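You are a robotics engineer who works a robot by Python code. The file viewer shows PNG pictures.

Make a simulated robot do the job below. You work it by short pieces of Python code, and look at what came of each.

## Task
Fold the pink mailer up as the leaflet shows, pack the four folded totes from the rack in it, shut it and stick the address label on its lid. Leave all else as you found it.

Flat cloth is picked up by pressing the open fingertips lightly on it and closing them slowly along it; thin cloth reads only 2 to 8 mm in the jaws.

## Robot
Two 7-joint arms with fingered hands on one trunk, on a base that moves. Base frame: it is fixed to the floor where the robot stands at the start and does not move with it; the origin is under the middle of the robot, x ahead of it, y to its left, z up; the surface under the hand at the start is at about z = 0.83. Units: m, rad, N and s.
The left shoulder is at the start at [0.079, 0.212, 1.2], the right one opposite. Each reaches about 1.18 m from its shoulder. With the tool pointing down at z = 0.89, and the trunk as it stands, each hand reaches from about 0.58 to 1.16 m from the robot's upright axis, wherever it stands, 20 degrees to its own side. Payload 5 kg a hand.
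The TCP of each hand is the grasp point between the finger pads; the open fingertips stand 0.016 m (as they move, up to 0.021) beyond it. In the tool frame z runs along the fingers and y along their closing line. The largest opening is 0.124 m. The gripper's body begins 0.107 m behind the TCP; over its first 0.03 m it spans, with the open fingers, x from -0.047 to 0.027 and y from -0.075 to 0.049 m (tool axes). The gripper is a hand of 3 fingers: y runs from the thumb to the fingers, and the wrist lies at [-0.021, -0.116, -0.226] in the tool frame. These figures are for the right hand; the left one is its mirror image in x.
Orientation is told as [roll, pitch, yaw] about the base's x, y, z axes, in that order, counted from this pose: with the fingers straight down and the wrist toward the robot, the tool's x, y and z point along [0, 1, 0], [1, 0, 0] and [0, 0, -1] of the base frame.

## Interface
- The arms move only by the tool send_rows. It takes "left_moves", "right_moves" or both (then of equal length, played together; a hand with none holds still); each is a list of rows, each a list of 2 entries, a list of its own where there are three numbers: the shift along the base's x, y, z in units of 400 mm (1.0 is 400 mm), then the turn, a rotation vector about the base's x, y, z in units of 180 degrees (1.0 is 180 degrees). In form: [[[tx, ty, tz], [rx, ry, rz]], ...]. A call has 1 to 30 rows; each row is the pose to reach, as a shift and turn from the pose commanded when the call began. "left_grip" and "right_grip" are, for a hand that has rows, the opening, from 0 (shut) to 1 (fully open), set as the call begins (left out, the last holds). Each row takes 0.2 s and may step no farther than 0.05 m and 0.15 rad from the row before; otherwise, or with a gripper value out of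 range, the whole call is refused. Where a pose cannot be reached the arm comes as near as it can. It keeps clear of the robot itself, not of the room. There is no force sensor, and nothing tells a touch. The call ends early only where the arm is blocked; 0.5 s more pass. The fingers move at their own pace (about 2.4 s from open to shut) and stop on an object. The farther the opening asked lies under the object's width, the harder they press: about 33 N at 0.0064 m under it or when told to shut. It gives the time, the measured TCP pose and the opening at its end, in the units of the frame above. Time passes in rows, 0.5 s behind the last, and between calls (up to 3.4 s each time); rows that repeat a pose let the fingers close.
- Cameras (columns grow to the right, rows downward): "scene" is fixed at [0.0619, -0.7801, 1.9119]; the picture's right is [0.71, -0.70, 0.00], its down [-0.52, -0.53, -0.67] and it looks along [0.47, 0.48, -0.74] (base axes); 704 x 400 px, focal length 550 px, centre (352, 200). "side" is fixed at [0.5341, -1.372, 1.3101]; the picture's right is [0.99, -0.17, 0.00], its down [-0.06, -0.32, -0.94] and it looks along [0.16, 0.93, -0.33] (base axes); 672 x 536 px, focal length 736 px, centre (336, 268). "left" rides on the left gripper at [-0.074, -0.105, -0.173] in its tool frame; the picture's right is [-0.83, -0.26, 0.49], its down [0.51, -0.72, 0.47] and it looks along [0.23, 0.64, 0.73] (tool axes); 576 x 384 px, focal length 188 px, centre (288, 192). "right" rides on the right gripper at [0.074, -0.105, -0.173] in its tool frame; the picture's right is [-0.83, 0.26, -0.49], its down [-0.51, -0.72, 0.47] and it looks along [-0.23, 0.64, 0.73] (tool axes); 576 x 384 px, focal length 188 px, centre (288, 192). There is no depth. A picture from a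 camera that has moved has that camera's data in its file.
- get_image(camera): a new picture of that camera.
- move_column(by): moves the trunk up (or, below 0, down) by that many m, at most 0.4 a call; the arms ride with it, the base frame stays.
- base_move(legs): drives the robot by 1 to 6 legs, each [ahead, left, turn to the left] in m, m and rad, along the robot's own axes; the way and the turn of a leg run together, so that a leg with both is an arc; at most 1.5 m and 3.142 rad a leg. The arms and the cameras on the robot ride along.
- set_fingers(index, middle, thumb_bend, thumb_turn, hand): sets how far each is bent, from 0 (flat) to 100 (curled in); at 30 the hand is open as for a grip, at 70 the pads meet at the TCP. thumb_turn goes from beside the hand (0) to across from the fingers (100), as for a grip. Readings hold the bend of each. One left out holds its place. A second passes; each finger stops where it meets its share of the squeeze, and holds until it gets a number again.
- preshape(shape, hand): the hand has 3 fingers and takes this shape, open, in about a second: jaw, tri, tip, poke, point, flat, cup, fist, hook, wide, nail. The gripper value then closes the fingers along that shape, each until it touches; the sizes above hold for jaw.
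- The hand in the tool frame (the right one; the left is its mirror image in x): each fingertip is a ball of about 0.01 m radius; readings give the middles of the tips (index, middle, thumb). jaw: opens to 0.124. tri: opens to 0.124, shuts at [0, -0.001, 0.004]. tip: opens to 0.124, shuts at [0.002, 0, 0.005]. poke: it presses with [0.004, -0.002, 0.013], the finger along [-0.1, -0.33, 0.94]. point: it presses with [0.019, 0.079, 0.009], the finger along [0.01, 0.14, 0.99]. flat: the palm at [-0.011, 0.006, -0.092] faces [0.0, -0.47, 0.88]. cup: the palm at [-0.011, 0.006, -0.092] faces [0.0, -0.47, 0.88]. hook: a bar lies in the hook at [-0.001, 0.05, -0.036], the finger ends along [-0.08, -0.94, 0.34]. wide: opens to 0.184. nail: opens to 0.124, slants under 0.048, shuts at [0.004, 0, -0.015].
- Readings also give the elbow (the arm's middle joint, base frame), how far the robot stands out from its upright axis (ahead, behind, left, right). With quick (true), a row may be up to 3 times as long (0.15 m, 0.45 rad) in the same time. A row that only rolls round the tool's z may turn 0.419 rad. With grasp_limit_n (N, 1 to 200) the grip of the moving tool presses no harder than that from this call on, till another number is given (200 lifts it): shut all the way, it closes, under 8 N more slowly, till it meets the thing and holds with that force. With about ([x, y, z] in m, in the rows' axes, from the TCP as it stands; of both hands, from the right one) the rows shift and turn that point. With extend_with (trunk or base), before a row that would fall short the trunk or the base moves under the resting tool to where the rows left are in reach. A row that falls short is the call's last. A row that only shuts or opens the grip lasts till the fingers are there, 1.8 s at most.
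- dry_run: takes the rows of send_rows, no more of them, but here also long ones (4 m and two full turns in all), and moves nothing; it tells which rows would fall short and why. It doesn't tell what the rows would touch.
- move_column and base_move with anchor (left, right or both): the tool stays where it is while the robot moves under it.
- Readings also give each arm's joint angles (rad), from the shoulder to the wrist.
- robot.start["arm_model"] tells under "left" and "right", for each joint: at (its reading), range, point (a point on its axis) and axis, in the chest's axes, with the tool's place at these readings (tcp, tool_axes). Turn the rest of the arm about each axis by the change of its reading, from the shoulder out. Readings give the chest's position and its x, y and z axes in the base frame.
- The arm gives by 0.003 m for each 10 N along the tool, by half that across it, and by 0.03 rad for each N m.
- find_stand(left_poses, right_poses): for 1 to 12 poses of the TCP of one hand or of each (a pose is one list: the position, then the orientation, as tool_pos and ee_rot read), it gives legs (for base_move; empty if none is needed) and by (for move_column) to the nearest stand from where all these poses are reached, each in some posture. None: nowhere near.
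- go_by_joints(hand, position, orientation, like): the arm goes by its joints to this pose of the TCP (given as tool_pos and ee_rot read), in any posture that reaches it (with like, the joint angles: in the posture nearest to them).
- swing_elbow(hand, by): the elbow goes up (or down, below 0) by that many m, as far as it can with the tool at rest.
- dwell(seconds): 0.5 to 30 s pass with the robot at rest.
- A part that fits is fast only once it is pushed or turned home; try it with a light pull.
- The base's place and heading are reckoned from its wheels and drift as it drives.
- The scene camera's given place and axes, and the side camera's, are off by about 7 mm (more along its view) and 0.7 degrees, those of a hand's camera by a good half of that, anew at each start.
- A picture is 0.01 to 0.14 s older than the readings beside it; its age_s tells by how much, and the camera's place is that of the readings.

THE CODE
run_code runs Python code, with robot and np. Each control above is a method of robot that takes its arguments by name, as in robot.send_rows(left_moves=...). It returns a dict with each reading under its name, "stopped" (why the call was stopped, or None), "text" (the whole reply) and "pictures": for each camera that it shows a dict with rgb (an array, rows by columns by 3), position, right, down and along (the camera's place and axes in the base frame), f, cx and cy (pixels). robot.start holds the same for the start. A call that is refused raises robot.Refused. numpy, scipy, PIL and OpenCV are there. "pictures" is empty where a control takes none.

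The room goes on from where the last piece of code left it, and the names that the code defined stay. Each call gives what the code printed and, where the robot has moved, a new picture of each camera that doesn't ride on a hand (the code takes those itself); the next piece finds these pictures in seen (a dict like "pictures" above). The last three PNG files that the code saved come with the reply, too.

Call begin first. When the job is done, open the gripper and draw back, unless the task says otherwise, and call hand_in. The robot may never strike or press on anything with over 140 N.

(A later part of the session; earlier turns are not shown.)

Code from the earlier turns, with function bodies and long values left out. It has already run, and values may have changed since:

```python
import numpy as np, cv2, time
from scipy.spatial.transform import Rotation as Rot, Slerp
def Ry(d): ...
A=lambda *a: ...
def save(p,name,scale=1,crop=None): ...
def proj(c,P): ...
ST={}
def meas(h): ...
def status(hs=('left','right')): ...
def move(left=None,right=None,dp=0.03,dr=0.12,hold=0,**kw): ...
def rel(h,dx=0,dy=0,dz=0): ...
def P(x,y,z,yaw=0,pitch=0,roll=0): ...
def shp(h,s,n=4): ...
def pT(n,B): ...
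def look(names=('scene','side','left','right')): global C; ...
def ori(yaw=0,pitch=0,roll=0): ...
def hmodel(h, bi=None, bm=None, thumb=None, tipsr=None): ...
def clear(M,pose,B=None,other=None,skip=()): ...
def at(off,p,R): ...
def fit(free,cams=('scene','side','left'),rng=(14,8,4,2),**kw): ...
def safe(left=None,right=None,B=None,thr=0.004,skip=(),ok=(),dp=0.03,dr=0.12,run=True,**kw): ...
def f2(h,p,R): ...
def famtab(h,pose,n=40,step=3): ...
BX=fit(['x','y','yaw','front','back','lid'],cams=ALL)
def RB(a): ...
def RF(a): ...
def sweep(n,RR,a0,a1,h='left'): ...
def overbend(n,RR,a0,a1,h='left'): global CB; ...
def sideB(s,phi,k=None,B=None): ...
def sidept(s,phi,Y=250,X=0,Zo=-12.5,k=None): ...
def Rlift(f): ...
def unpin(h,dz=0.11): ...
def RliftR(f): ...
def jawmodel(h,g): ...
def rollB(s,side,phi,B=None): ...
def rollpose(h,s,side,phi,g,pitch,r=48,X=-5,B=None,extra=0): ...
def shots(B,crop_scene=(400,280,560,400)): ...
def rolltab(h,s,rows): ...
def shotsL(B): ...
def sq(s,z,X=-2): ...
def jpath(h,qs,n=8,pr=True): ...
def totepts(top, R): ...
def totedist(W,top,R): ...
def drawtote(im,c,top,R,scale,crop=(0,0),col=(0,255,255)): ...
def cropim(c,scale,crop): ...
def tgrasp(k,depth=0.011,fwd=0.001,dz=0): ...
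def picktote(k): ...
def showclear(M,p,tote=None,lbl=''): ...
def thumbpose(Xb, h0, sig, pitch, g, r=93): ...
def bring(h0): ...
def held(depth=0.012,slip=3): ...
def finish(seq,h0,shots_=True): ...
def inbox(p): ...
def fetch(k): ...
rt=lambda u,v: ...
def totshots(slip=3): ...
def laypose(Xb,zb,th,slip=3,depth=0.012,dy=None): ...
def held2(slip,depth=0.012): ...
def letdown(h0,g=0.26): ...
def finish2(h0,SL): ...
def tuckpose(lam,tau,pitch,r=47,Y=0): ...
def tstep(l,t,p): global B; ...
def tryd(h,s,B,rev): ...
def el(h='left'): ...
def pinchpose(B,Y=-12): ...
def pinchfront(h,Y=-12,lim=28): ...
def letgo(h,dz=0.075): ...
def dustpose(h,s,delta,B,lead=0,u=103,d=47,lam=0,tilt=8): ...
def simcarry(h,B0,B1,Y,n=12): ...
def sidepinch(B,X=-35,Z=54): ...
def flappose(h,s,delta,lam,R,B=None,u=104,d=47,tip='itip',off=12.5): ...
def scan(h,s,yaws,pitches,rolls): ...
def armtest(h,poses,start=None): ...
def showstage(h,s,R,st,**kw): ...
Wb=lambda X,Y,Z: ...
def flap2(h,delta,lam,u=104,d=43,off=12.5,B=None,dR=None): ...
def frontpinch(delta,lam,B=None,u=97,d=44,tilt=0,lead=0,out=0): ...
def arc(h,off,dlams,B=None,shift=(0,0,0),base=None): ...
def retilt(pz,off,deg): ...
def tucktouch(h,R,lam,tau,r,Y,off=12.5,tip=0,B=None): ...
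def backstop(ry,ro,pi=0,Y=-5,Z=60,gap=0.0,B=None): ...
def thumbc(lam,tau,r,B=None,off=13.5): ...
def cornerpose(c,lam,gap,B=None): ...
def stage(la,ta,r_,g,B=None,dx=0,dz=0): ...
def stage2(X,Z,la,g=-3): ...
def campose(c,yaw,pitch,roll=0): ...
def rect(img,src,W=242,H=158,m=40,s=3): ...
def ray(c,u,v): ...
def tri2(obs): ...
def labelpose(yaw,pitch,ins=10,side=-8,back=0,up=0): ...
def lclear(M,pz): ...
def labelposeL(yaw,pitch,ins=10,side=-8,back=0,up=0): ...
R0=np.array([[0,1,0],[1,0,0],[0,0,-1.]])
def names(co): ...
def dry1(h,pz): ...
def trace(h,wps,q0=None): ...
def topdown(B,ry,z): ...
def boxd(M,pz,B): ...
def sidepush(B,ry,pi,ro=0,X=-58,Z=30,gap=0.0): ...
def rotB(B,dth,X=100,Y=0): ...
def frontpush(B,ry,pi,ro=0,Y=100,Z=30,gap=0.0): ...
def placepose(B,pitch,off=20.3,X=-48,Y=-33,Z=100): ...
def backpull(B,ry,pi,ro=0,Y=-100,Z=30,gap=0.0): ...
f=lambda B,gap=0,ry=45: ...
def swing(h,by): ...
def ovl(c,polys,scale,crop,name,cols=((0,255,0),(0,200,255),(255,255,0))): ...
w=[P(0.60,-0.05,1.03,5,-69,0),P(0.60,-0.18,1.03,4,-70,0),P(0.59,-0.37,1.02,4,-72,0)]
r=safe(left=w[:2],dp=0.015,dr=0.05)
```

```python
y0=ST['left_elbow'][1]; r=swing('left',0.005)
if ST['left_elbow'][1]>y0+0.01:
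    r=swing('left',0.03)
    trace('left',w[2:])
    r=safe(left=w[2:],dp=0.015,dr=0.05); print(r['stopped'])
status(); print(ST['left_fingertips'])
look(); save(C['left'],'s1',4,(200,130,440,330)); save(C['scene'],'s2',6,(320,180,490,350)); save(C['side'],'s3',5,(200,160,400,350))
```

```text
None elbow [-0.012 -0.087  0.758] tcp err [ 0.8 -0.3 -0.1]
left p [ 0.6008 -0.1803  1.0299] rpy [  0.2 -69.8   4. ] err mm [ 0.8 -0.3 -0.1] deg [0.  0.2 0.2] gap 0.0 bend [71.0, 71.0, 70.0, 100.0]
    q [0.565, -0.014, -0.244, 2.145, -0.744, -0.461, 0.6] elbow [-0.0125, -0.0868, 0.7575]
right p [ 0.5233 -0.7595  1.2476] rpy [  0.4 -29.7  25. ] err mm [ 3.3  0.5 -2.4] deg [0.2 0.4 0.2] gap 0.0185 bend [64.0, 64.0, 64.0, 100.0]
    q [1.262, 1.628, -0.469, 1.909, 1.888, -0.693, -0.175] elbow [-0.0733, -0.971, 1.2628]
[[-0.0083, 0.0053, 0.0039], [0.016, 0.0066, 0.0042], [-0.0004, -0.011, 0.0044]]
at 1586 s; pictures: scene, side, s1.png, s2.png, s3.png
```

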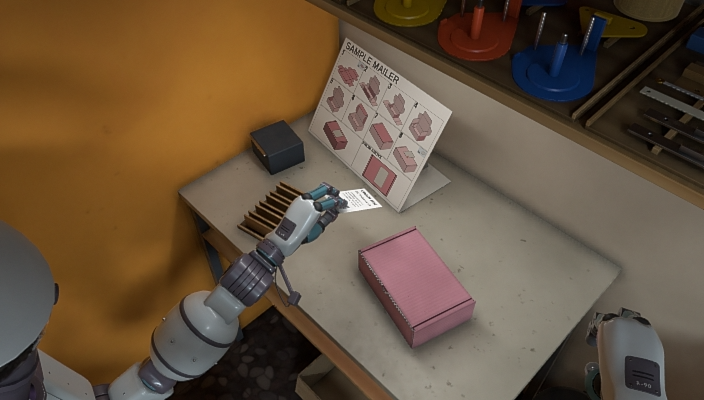

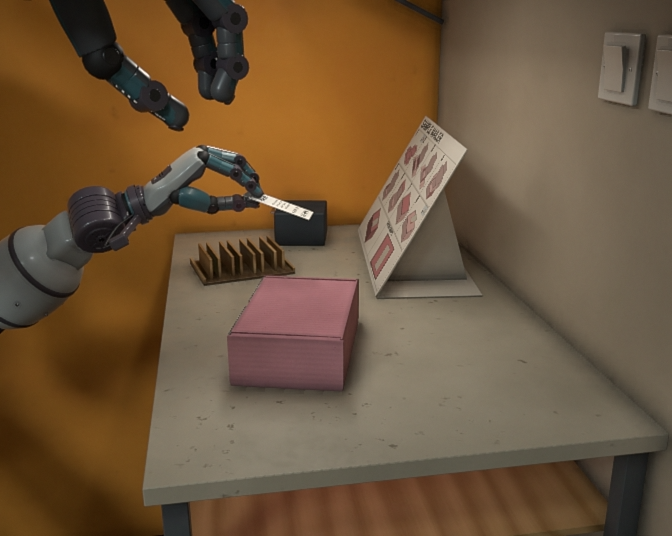

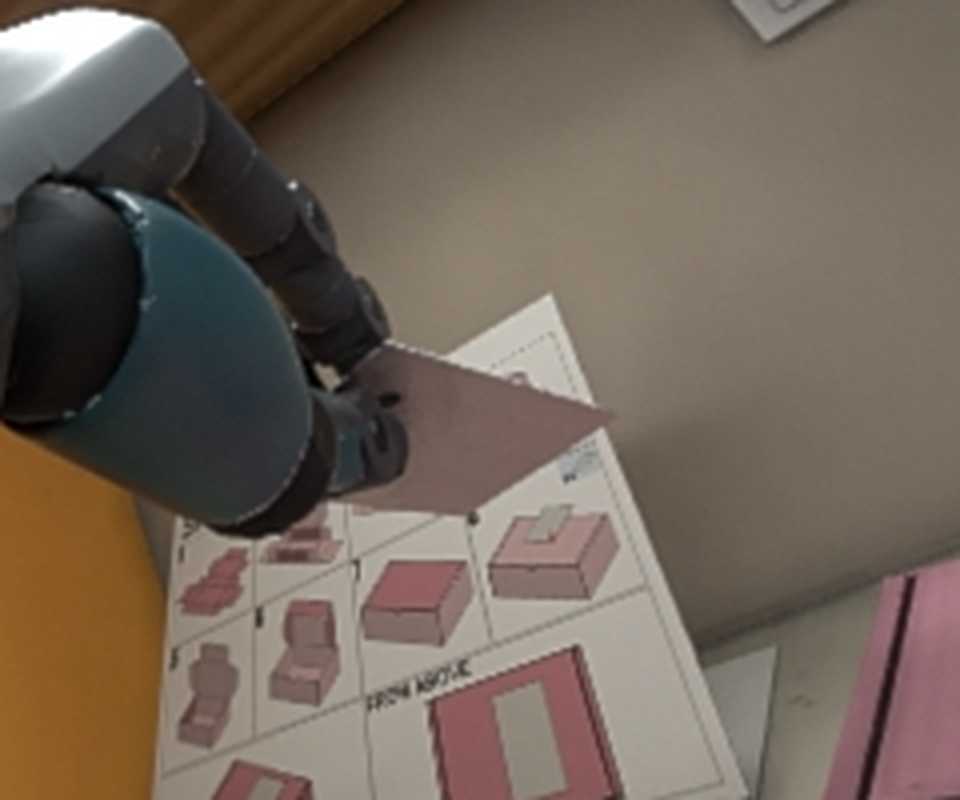

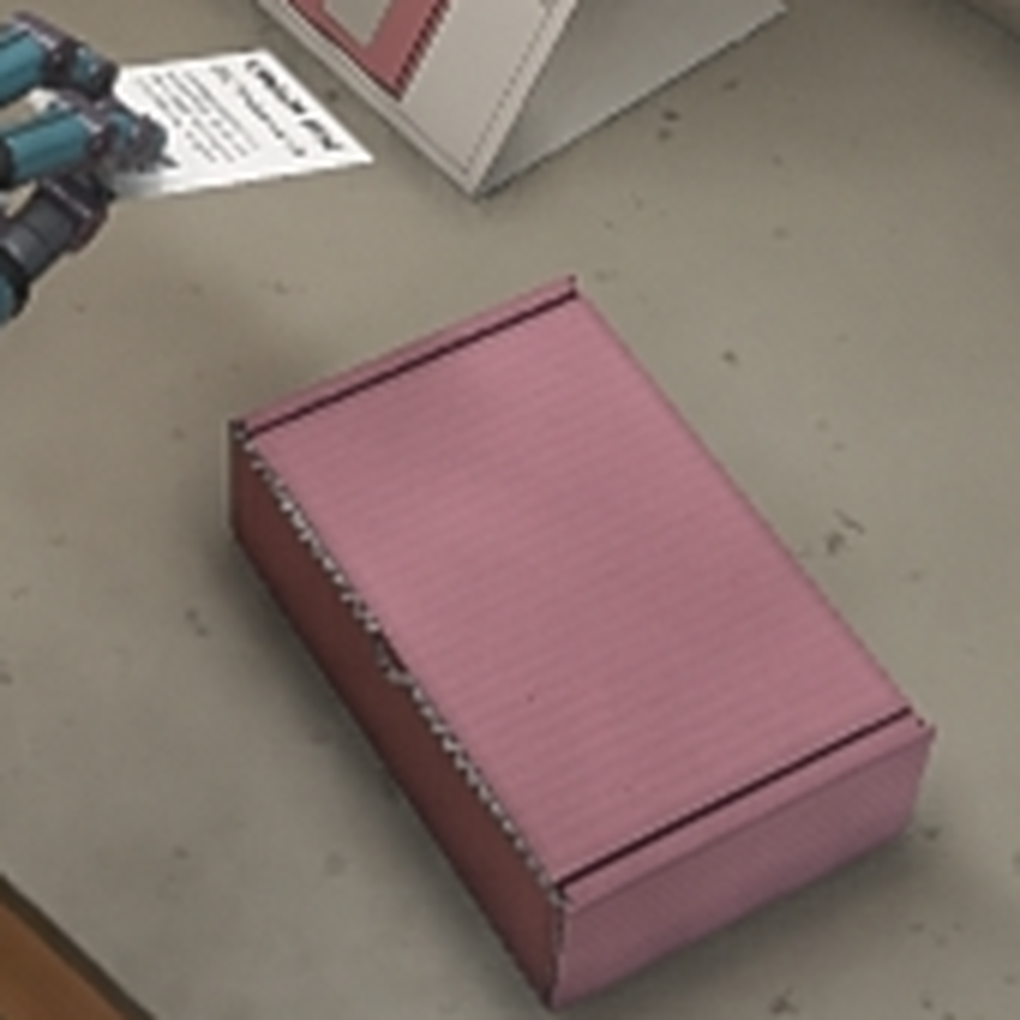

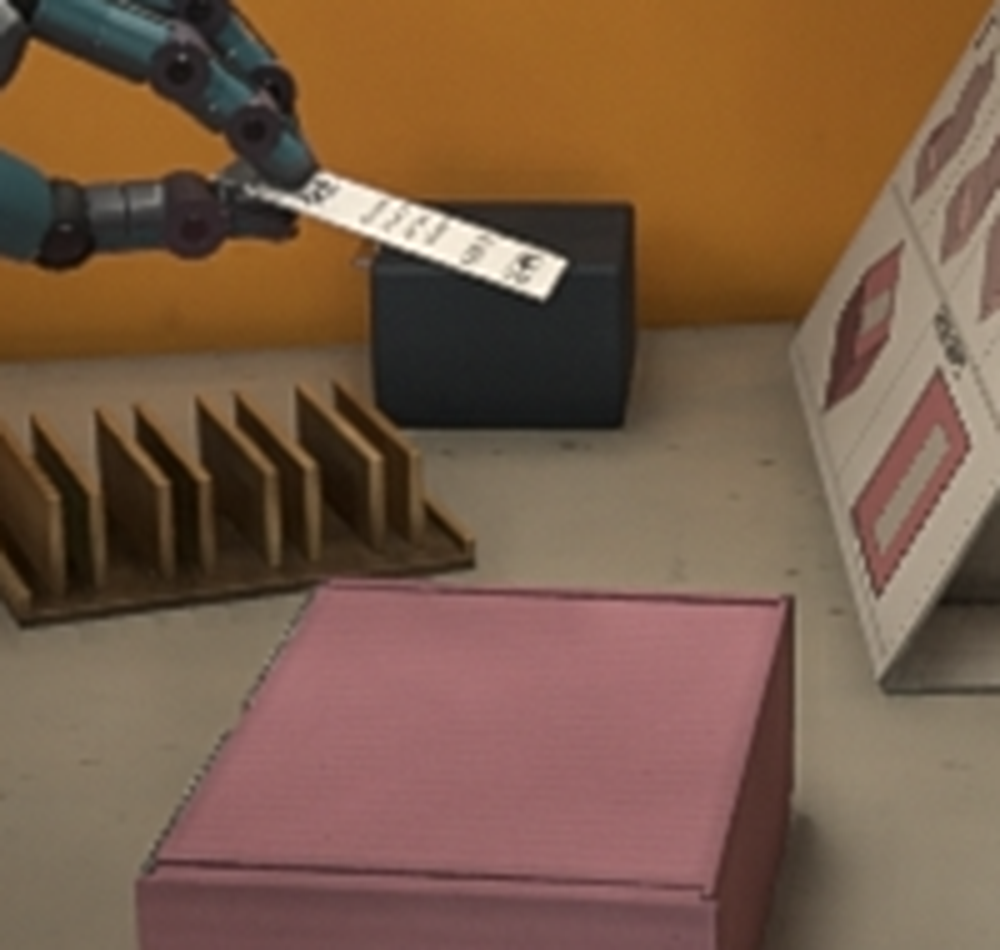

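```python
r=safe(left=[rel('left',0,0.04,0)],dp=0.015,dr=0.05); y0=ST['left_elbow'][1]; print(y0)
r=swing('left',0.008)
if ST['left_elbow'][1]>y0+0.01:
    r=swing('left',0.03)
    trace('left',w[2:])
    r=safe(left=w[2:],dp=0.018,dr=0.05); print(r['stopped'])
status(); print(ST['left_fingertips'])
look(); save(C['left'],'s1',4,(200,130,440,330)); save(C['scene'],'s2',6,(320,180,490,350)); save(C['side'],'s3',5,(200,160,400,350))
```

```text
left all clear
0.0112
None elbow [0.006 0.028 0.773] tcp err [-0.7 -0.3 -0.2]
None elbow [0.033 0.103 0.8  ] tcp err [-0.8 -0.8  0.3]
1 [ 0.59 -0.37  1.02] q [ 0.75  0.02 -0.72  1.95 -1.3  -0.82  1.11] elbow [ 0.06 -0.08  0.78] wrist [ 0.34 -0.37  0.98] err 0.000 m 0.36
left all clear
None
left p [ 0.5907 -0.368   1.0181] rpy [  0.3 -71.9   3.6] err mm [ 0.7  2.  -1.9] deg [ 0.1  0.1 -0.1] gap 0.0 bend [71.0, 71.0, 70.0, 100.0]
    q [0.869, 0.141, -0.859, 1.951, -1.23, -1.002, 1.18] elbow [0.1162, -0.0288, 0.7951]
right p [ 0.5231 -0.7589  1.2477] rpy [  0.4 -29.6  25. ] err mm [ 3.1  1.1 -2.3] deg [0.1 0.5 0.2] gap 0.0185 bend [64.0, 64.0, 64.0, 100.0]
    q [1.262, 1.628, -0.469, 1.909, 1.888, -0.693, -0.175] elbow [-0.0737, -0.9683, 1.2638]
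[[-0.0083, 0.0053, 0.0039], [0.0142, 0.0074, 0.0042], [-0.0004, -0.011, 0.0044]]
at 1592 s; pictures: scene, side, s1.png, s2.png, s3.png
```

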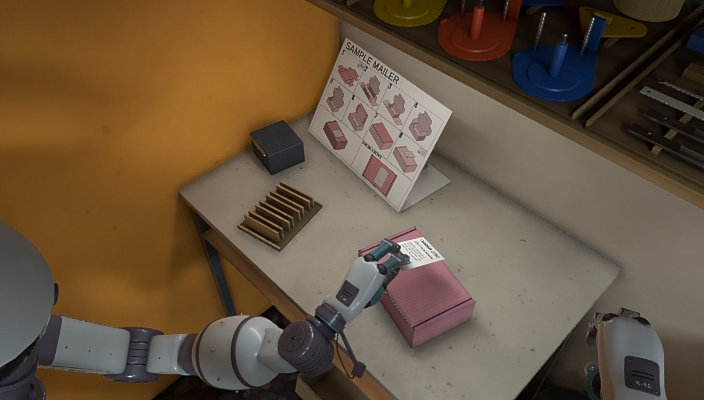

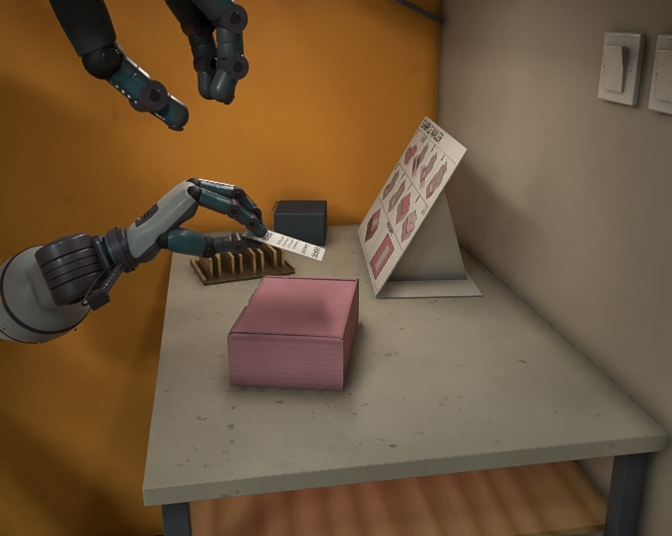

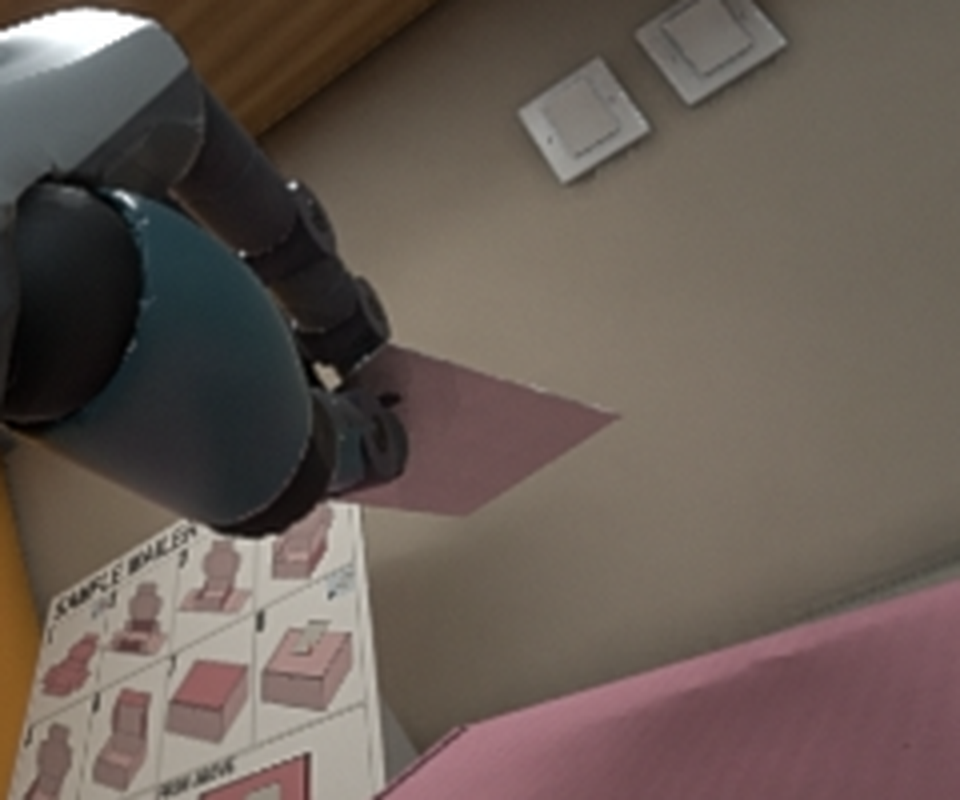

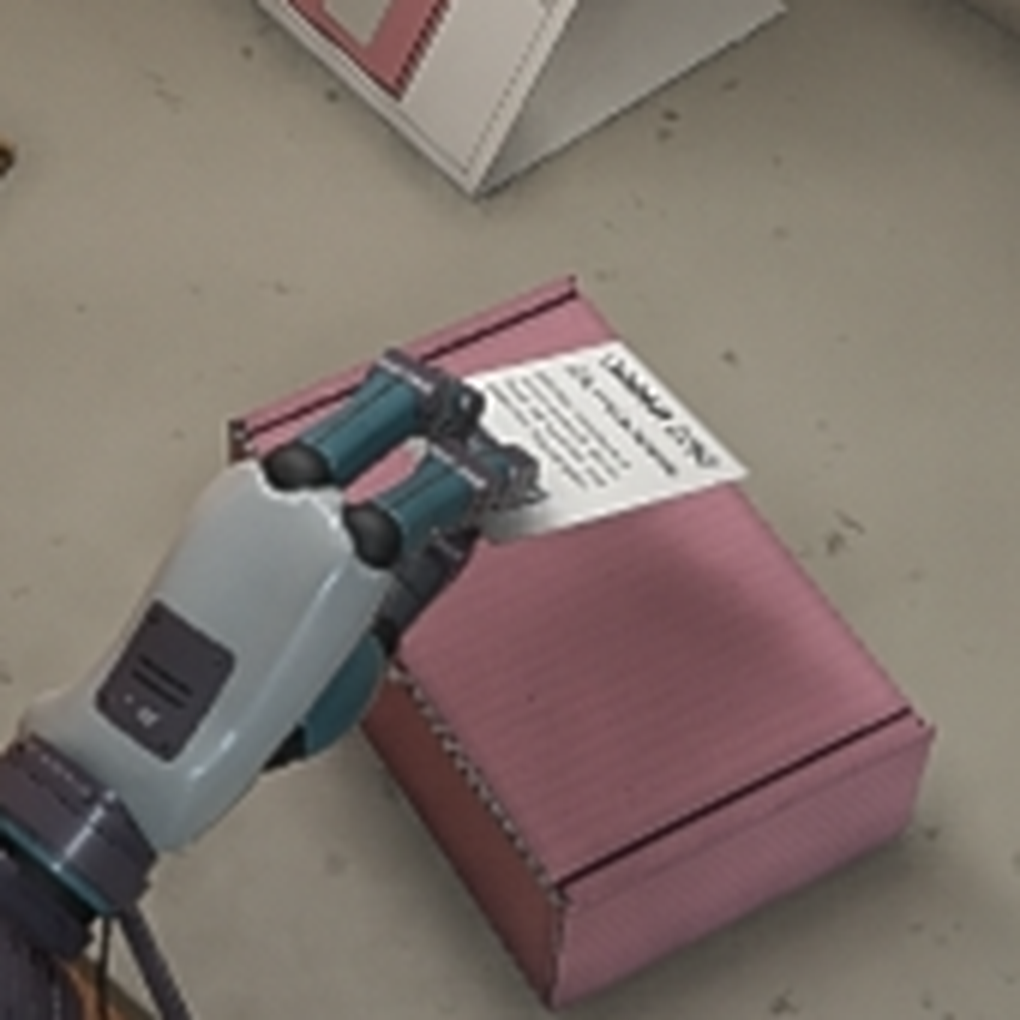

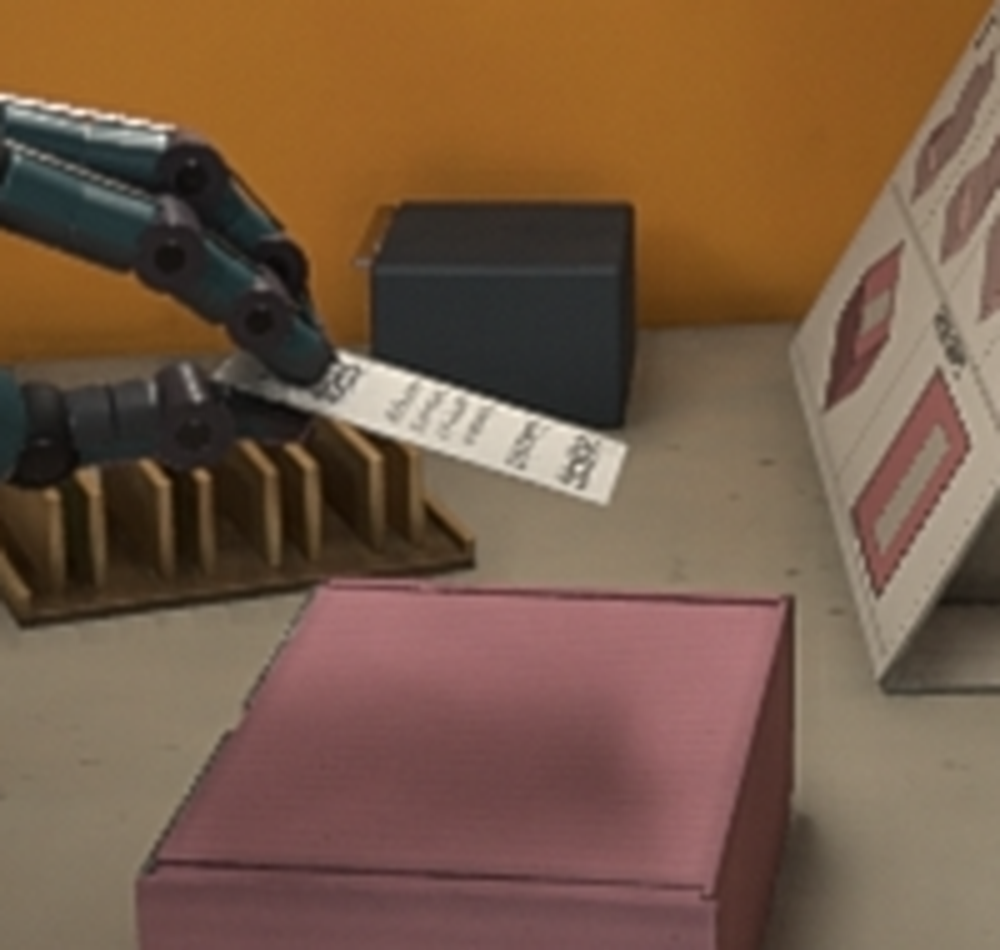

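```python
from scipy.optimize import least_squares
LCN={'NL':A(-0.058,0.038,0),'NR':A(-0.058,-0.038,0),'FR':A(0.058,-0.038,0),'FL':A(0.058,0.038,0)}
def fitlab(obs,x0):
    def res(x):
        R=Rot.from_euler('ZYX',x[3:],degrees=True).as_matrix(); o=[]
        for c,k,uv in obs: o+=list(np.array(proj(c,x[:3]+R@LCN[k])[:2])-uv)
        return np.array(o)
    s=least_squares(res,x0,x_scale=[.001,.001,.001,1,1,1]); print('lab',s.x.round(4),'res',s.fun.round(1))
    return s.x[:3],Rot.from_euler('ZYX',s.x[3:],degrees=True).as_matrix()
U=lambda x,y,s,x0,y0:np.array([x/s+x0,y/s+y0])
obs=[(C['left'],'NR',U(388,343,4,200,130)),(C['left'],'FR',U(622,416,4,200,130)),(C['left'],'FL',U(467,517,4,200,130)),
     (C['scene'],'FL',U(618,341,6,320,180)),(C['scene'],'FR',U(751,478,6,320,180)),(C['scene'],'NR',U(492,545,6,320,180)),
     (C['side'],'FL',U(629,445,5,200,160)),(C['side'],'FR',U(606,505,5,200,160)),(C['side'],'NR',U(213,380,5,200,160))]
pl_,Rl_=fitlab(obs,[0.635,-0.37,1.0,-16,17,6])
ph,Rh=meas('left'); LT=(Rh.T@(pl_-ph),Rh.T@Rl_); print(LT[0].round(4),LT[1].round(3))
print('TCP in label',(Rl_.T@(ph-pl_)*1000).round(1))
o=fit(('x','y','yaw','z'),cams=('scene','side'),rng=(4,2))
ML0=hmodel('left')
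def layhand(tilt,up=0,dX=0,dY=0,B=None):
    B=B or BX; Rb,tb=pT('base',B); Rl=Rb@Ry(tilt); far=Rb@A(0.058+dX,-0.020+dY,0)+tb; far[2]=ZL+0.0005+up
    pl=far-Rl@A(0.058,0,0); Rh=Rl@LT[1].T; return (pl-Rh@LT[0],Rh)
ZL=0.9075
def rpy(R): return Rot.from_matrix(R@R0.T).as_euler('ZYX',degrees=True).round(1)
for t in (12,14,16,18):
    pz=layhand(t); print(t,pz[0].round(3),rpy(pz[1]),boxd(ML0,pz,BX)[0][:3],lclear(ML0,pz)['table'])
```

```text
lab [  0.6328  -0.3711   1.002  -14.8069  17.5752  -5.044 ] res [-0.3  0.   0.   0.2 -0.4  0.2  0.5  0.3  0.2 -0.3 -0.   0.9  0.4 -0.   1.   0.3 -1.  -0.7]
[-0.006  -0.0023  0.0447] [[-0.307  0.952 -0.012]
 [-0.006  0.01   1.   ]
 [ 0.952  0.307  0.003]]
TCP in label [-44.4  -8.    2.1]
{'x': 0.6511, 'y': -0.3698, 'yaw': -16.5822, 'z': 0.8307} n 359 med 0.22
12 [ 0.603 -0.386  0.931] [-13.5 -78.3  15. ] [('t2', np.float64(-6.1), [-78.0, -39.0, 83.0]), ('t2', np.float64(-1.8), [-66.0, -35.0, 87.0]), ('t2', np.float64(-1.0), [-91.0, -42.0, 79.0])] (25, 'cam')
14 [ 0.604 -0.386  0.935] [-14.  -76.3  15.5] [('t2', np.float64(-1.3), [-78.0, -39.0, 88.0]), ('t2', np.float64(0.9), [-91.0, -42.0, 84.0]), ('t2', np.float64(2.6), [-65.0, -35.0, 92.0])] (32, 'cam')
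16 [ 0.605 -0.386  0.938] [-14.3 -74.3  15.8] [('t2', np.float64(3.4), [-77.0, -39.0, 92.0]), ('t2', np.float64(4.1), [-90.0, -42.0, 89.0]), ('t2', np.float64(6.8), [-65.0, -35.0, 96.0])] (40, 'cam')
18 [ 0.606 -0.387  0.942] [-14.5 -72.3  16. ] [('t2', np.float64(8.0), [-90.0, -42.0, 94.0]), ('t2', np.float64(8.1), [-77.0, -39.0, 97.0]), ('t2', np.float64(11.1), [-64.0, -35.0, 100.0])] (48, 'cam')
at 1592 s; pictures: none, as the robot has not moved
```

```python
BX.update({k:float(o[k]) for k in('x','y','yaw')}); ZL=0.9068
w=[layhand(17,0.05),layhand(17,0.012)]
trace('left',w)
r=safe(left=w,dp=0.01,dr=0.04); print(r['stopped']); status(); print(ST['left_fingertips'])
look()
def labpred():
    ph,Rh=meas('left'); p=ph+Rh@LT[0]; R=Rh@LT[1]; return [p+R@LCN[k] for k in('NL','NR','FR','FL')]
def tgt():
    Rb,tb=pT('base',BX); out=[]
    for k in('NL','NR','FR','FL'):
        q=Rb@(LCN[k]+A(0,-0.02,0))+tb; q[2]=ZL; out.append(q)
    return out
ovl(C['left'],[labpred(),tgt()],5,(240,160,440,320),'s1'); ovl(C['scene'],[labpred(),tgt()],8,(350,215,480,345),'s2'); ovl(C['side'],[labpred(),tgt()],6,(200,220,380,360),'s3')
```

```text
1 [ 0.61 -0.39  0.99] q [ 0.89  0.17 -0.9   1.87 -1.29 -0.93  1.26] elbow [ 0.12 -0.01  0.8 ] wrist [ 0.36 -0.36  0.94] err 0.000 m 0.56
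2 [ 0.61 -0.39  0.95] q [ 0.87  0.18 -0.91  1.81 -1.36 -0.93  1.36] elbow [ 0.11 -0.01  0.8 ] wrist [ 0.36 -0.36  0.9 ] err 0.000 m 0.56
left all clear
None
left p [ 0.606  -0.384   0.9513] rpy [ 16.  -73.6 -14.6] err mm [0.6 1.4 0. ] deg [-0.  -0.2 -0. ] gap 0.0 bend [71.0, 71.0, 70.0, 100.0]
    q [0.862, 0.182, -0.909, 1.81, -1.374, -0.92, 1.365] elbow [0.1077, -0.0112, 0.7988]
right p [ 0.5233 -0.7591  1.2478] rpy [  0.4 -29.7  25. ] err mm [ 3.3  0.9 -2.2] deg [0.2 0.4 0.2] gap 0.0185 bend [64.0, 64.0, 64.0, 100.0]
    q [1.26, 1.628, -0.471, 1.909, 1.888, -0.691, -0.175] elbow [-0.0728, -0.9706, 1.2625]
[[-0.0083, 0.0053, 0.0039], [0.0142, 0.0074, 0.0042], [-0.0004, -0.011, 0.0044]]
at 1594 s; pictures: scene, side, s1.png, s2.png, s3.png
```

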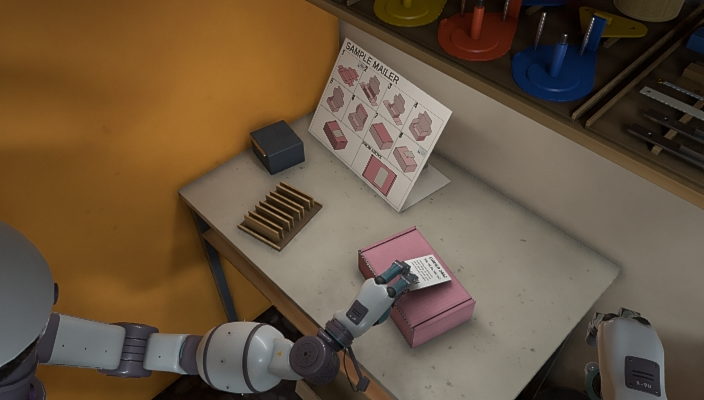

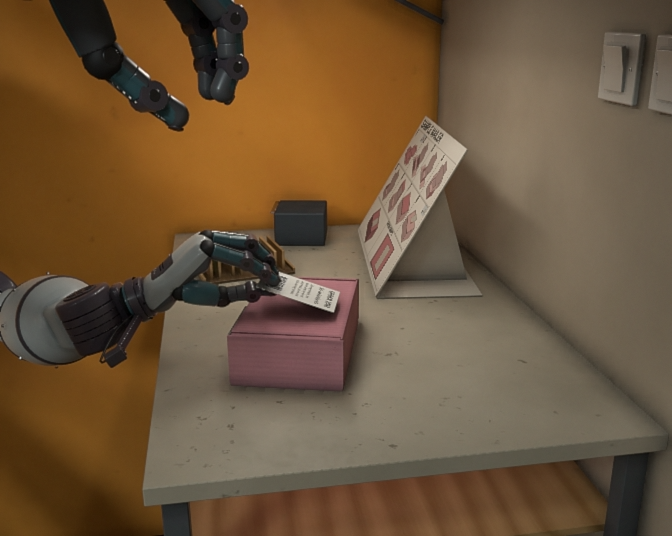

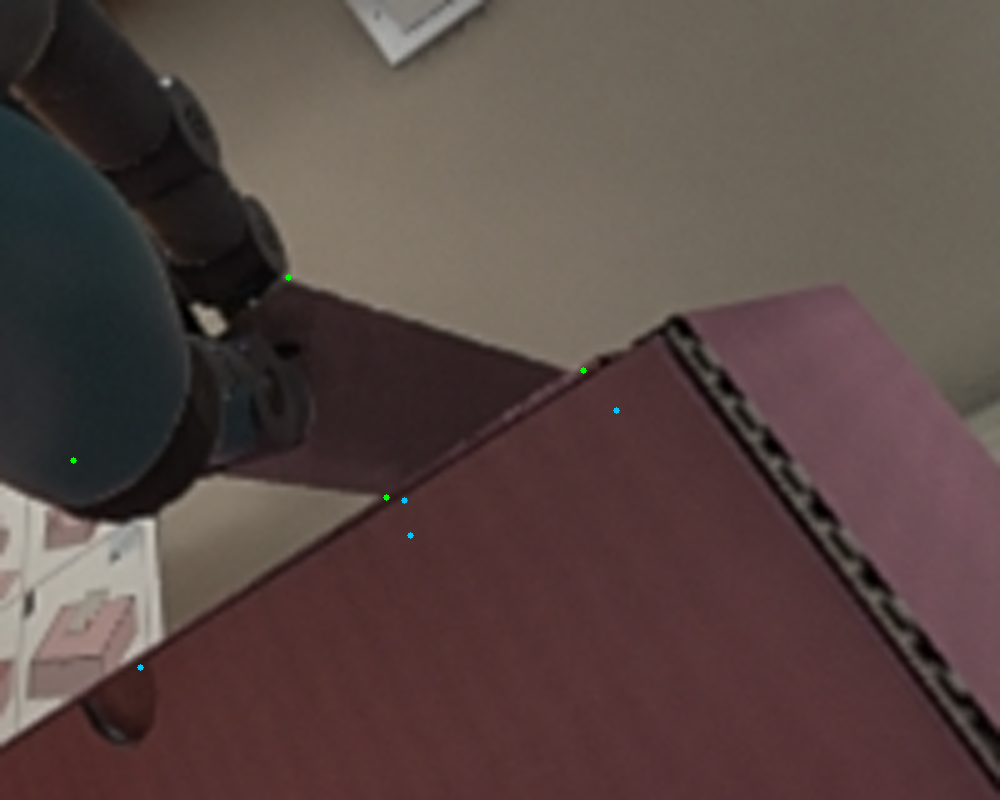

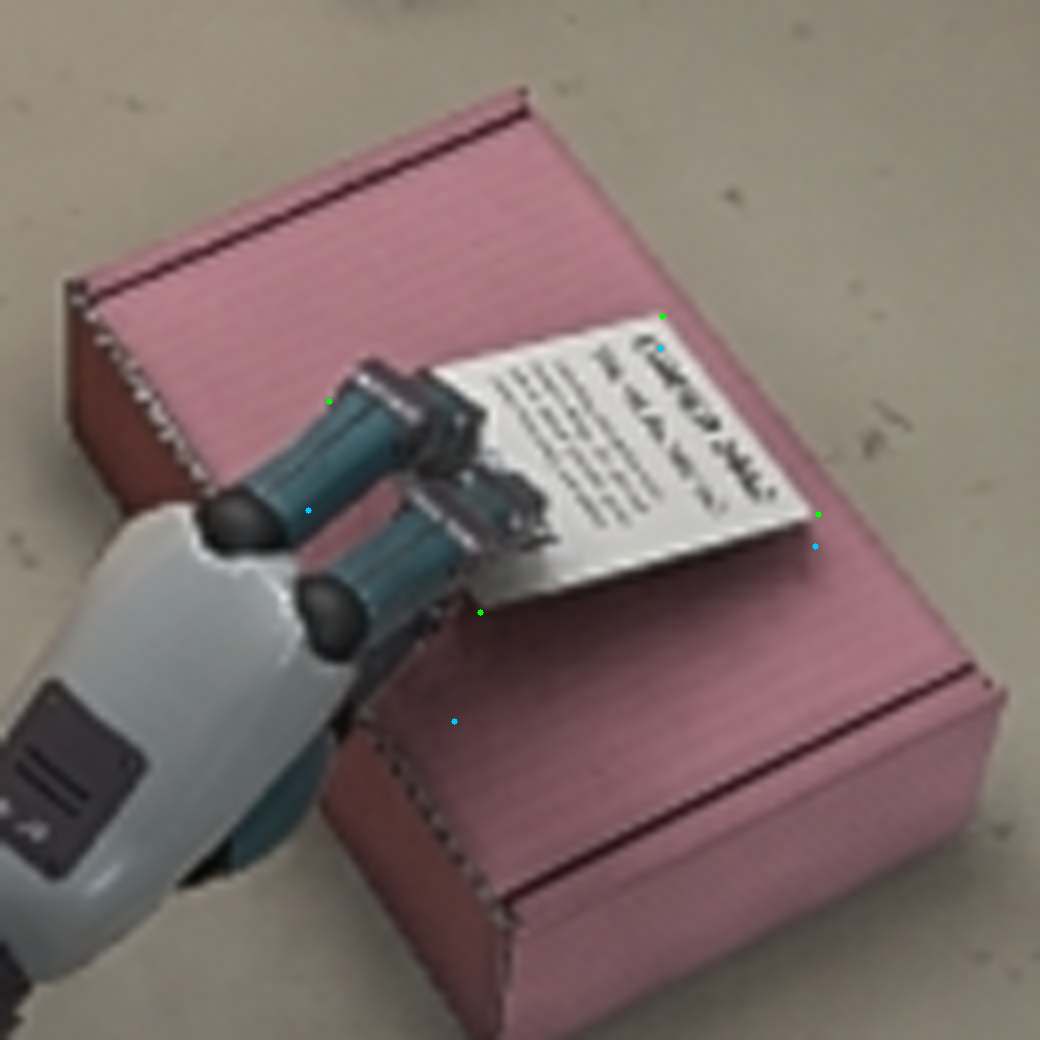

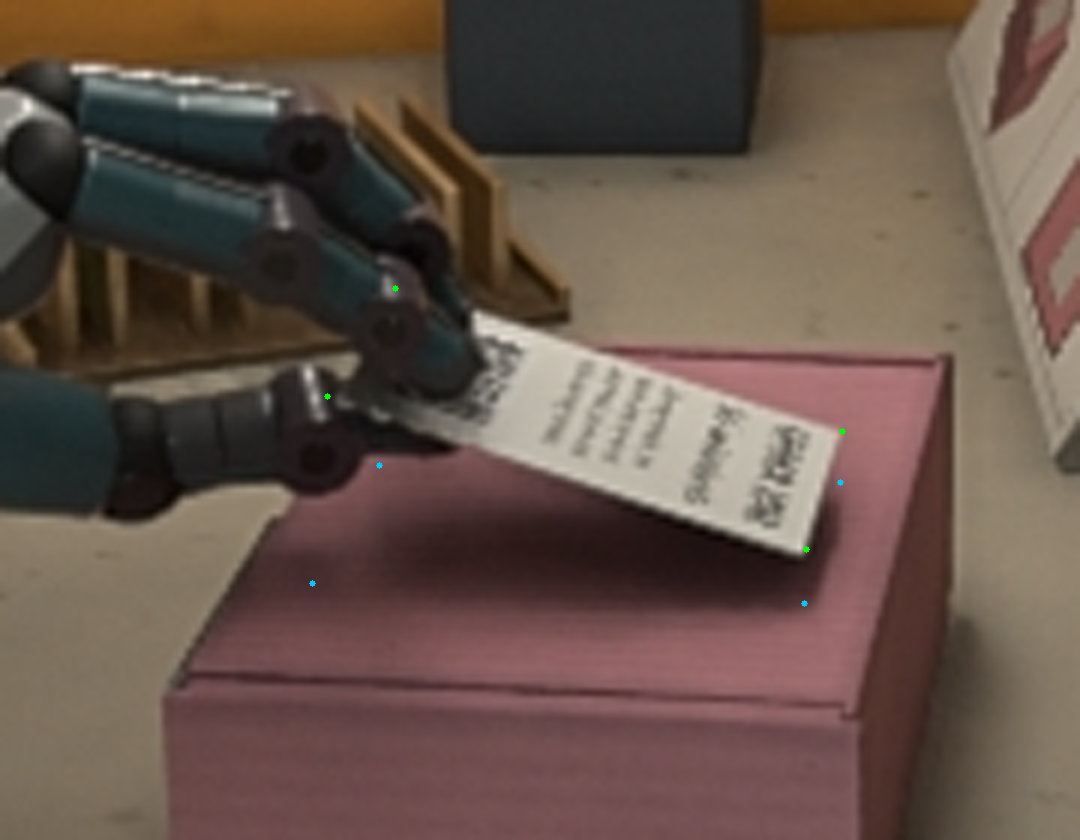

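```python
r=move(left=[layhand(17,-0.001,dX=0.0005,dY=-0.001)],dp=0.004,dr=0.04); print(r['stopped']); status()
shp('right','poke'); print(ST['right_fingertips'],ST['right_bend'])
MP=hmodel('right')
def pinpose(X,Y,dz,yaw=45,pitch=-15,roll=0):
    Rb,tb=pT('base',BX); q=Rb@A(X,Y,0)/1000+tb; q[2]=ZL+0.010+dz
    return at(np.array(ST['right_fingertips'][0]),q,ori(yaw,pitch,roll))
for yw in (30,45,60):
    pz=pinpose(47,-20,0.005,yw); print(yw,pz[0].round(3),clear(MP,pz,BX,(hmodel('left'),meas('left')),()))
    trace('right',[pinpose(47,-20,0.12,yw),pz])
look(); ovl(C['scene'],[labpred(),tgt()],8,(350,215,480,345),'s2'); ovl(C['side'],[labpred(),tgt()],6,(200,220,380,360),'s3')
```

```text
None
left p [ 0.6077 -0.3863  0.9381] rpy [ 16.  -73.6 -14.5] err mm [ 2.1  0.2 -0.2] deg [-0.  -0.2  0.1] gap 0.0 bend [71.0, 71.0, 70.0, 100.0]
    q [0.857, 0.18, -0.915, 1.785, -1.401, -0.922, 1.398] elbow [0.1081, -0.0113, 0.7971]
right p [ 0.5233 -0.7591  1.2477] rpy [  0.4 -29.7  25. ] err mm [ 3.3  0.9 -2.3] deg [0.2 0.4 0.2] gap 0.0185 bend [64.0, 64.0, 64.0, 100.0]
    q [1.26, 1.628, -0.471, 1.909, 1.888, -0.691, -0.175] elbow [-0.0728, -0.9706, 1.2625]
[[0.0049, 0.0007, 0.0051], [-0.0136, -0.0036, -0.0569], [0.0078, -0.0043, -0.0504]] [71.0, 93.0, 100.0, 100.0]
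30 [ 0.691 -0.408  0.927] {'base': (np.float64(0.07980000000000011), np.str_('itip')), 'front': (np.float64(0.08589989982036293), np.str_('t1')), 'back': (np.float64(0.023582365448303375), np.str_('itip')), 'lid': (np.float64(0.004300000000000163), np.str_('itip')), 'tuck': (np.float64(0.08254840628419413), np.str_('t1')), 'earFL': (np.float64(0.13780816602414575), np.str_('i2')), 'earBL': (np.float64(0.12172865732941916), np.str_('i2')), 'sideL': (np.float64(0.12449924022409976), np.str_('i2')), 'stripL': (np.float64(0.11556246939692046), np.str_('i2')), 'innerL': (np.float64(0.11488161403173529), np.str_('i2')), 'dustL': (np.float64(0.11290331140628053), np.str_('i2')), 'earFR': (np.float64(0.07167443490061981), np.str_('t1')), 'earBR': (np.float64(0.07103139702910508), np.str_('t1')), 'sideR': (np.float64(0.06454138595673381), np.str_('t1')), 'stripR': (np.float64(0.058818066662054275), np.str_('t1')), 'innerR': (np.float64(0.059190259370855466), np.str_('t1')), 'dustR': (np.float64(0.05866769851403218), np.str_('t1')), 'table': (np.float64(0.08180000000000011), np.str_('itip')), 'wall': (np.float64(0.3092223070214811), np.str_('m1')), 'rack': (np.float64(0.32794609044625767), np.str_('i2')), 'lwall': (np.float64(0.6783011944108045), np.str_('i1')), 'disp': (np.float64(0.5333093397490846), np.str_('i1')), 'counter': (np.float64(0.48061495806272664), np.str_('wrist')), 'items': (np.float64(0.4939269022215311), np.str_('wrist')), 'shelf': (np.float64(0.24748450336355093), np.str_('wrist')), 'leaflet': (np.float64(0.19215769924617304), np.str_('m1')), 'other': (np.float64(0.025152695570677303), np.str_('t1'))}
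1 [ 0.69 -0.41  1.04] q [ 1.52  0.71 -0.82  1.76  0.96 -1.12  0.3 ] elbow [ 0.25 -0.79  1.06] wrist [ 0.55 -0.51  1.23] err 0.000 m 0.54
2 [ 0.69 -0.41  0.93] q [ 1.37  0.71 -0.86  1.73  0.87 -0.96  0.28] elbow [ 0.22 -0.79  1.01] wrist [ 0.55 -0.51  1.11] err 0.000 m 0.54
45 [ 0.692 -0.407  0.927] {'base': (np.float64(0.07980000000000011), np.str_('itip')), 'front': (np.float64(0.09794658642624986), np.str_('t1')), 'back': (np.float64(0.023582365448303375), np.str_('itip')), 'lid': (np.float64(0.004300000000000163), np.str_('itip')), 'tuck': (np.float64(0.09441078233886883), np.str_('t1')), 'earFL': (np.float64(0.13566960405790407), np.str_('i2')), 'earBL': (np.float64(0.12028305127101595), np.str_('i2')), 'sideL': (np.float64(0.12299850763098115), np.str_('i2')), 'stripL': (np.float64(0.11406644278428944), np.str_('i2')), 'innerL': (np.float64(0.11338984457041194), np.str_('i2')), 'dustL': (np.float64(0.111421190611795), np.str_('i2')), 'earFR': (np.float64(0.07325247809305953), np.str_('t1')), 'earBR': (np.float64(0.06302947639244491), np.str_('t1')), 'sideR': (np.float64(0.05914241042238122), np.str_('t1')), 'stripR': (np.float64(0.05426579796415945), np.str_('t1')), 'innerR': (np.float64(0.05480241317266711), np.str_('t1')), 'dustR': (np.float64(0.05433979597968504), np.str_('t1')), 'table': (np.float64(0.08180000000000011), np.str_('itip')), 'wall': (np.float64(0.31034455439294883), np.str_('m1')), 'rack': (np.float64(0.32519002526414426), np.str_('i1')), 'lwall': (np.float64(0.6755520021684817), np.str_('i1')), 'disp': (np.float64(0.5305854768720348), np.str_('i1')), 'counter': (np.float64(0.4512937833040042), np.str_('wrist')), 'items': (np.float64(0.462309389454266), np.str_('wrist')), 'shelf': (np.float64(0.24205060193758943), np.str_('wrist')), 'leaflet': (np.float64(0.1837856026100084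), np.str_('m1')), 'other': (np.float64(0.040885586662653566), np.str_('t2'))}
1 [ 0.69 -0.41  1.04] q [ 1.54  0.71 -0.81  1.66  1.25 -1.08 -0.08] elbow [ 0.25 -0.79  1.07] wrist [ 0.59 -0.54  1.23] err 0.000 m 0.57
2 [ 0.69 -0.41  0.93] q [ 1.4   0.71 -0.84  1.62  1.2  -0.93 -0.15] elbow [ 0.23 -0.78  1.02] wrist [ 0.59 -0.54  1.11] err 0.000 m 0.57
60 [ 0.694 -0.407  0.927] {'base': (np.float64(0.07980000000000011), np.str_('itip')), 'front': (np.float64(0.11246823921341965), np.str_('t1')), 'back': (np.float64(0.023582365448303375), np.str_('itip')), 'lid': (np.float64(0.004300000000000163), np.str_('itip')), 'tuck': (np.float64(0.10878975268095263), np.str_('t1')), 'earFL': (np.float64(0.13395107190338948), np.str_('i2')), 'earBL': (np.float64(0.11832440407340104), np.str_('m1')), 'sideL': (np.float64(0.1202446283484923), np.str_('m1')), 'stripL': (np.float64(0.11217841090417553), np.str_('m1')), 'innerL': (np.float64(0.11192327853489047), np.str_('m1')), 'dustL': (np.float64(0.11001405245913005), np.str_('m1')), 'earFR': (np.float64(0.07868532085186918), np.str_('t1')), 'earBR': (np.float64(0.05951642199893095), np.str_('t1')), 'sideR': (np.float64(0.056485776347243236), np.str_('t1')), 'stripR': (np.float64(0.05218034158167478), np.str_('t1')), 'innerR': (np.float64(0.05281630118089023), np.str_('t1')), 'dustR': (np.float64(0.05228519620384227), np.str_('t1')), 'table': (np.float64(0.08180000000000011), np.str_('itip')), 'wall': (np.float64(0.31393806888106224), np.str_('m1')), 'rack': (np.float64(0.3233040693766602), np.str_('i1')), 'lwall': (np.float64(0.6711894270842608), np.str_('m1')), 'disp': (np.float64(0.5267229533439758), np.str_('m1')), 'counter': (np.float64(0.43101091289199867), np.str_('wrist')), 'items': (np.float64(0.44025417225439983), np.str_('wrist')),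 'shelf': (np.float64(0.24017872410806035), np.str_('wrist')), 'leaflet': (np.float64(0.17721905808269775), np.str_('m1')), 'other': (np.float64(0.04907293268639438), np.str_('t2'))}
1 [ 0.69 -0.41  1.04] q [ 1.57  0.67 -0.79  1.52  1.51 -1.15 -0.45] elbow [ 0.27 -0.77  1.07] wrist [ 0.63 -0.56  1.23] err 0.000 m 0.59
2 [ 0.69 -0.41  0.93] q [ 1.43  0.66 -0.81  1.49  1.49 -1.02 -0.56] elbow [ 0.24 -0.77  1.02] wrist [ 0.63 -0.56  1.11] err 0.000 m 0.59
at 1599 s; pictures: scene, side, s2.png, s3.png
```

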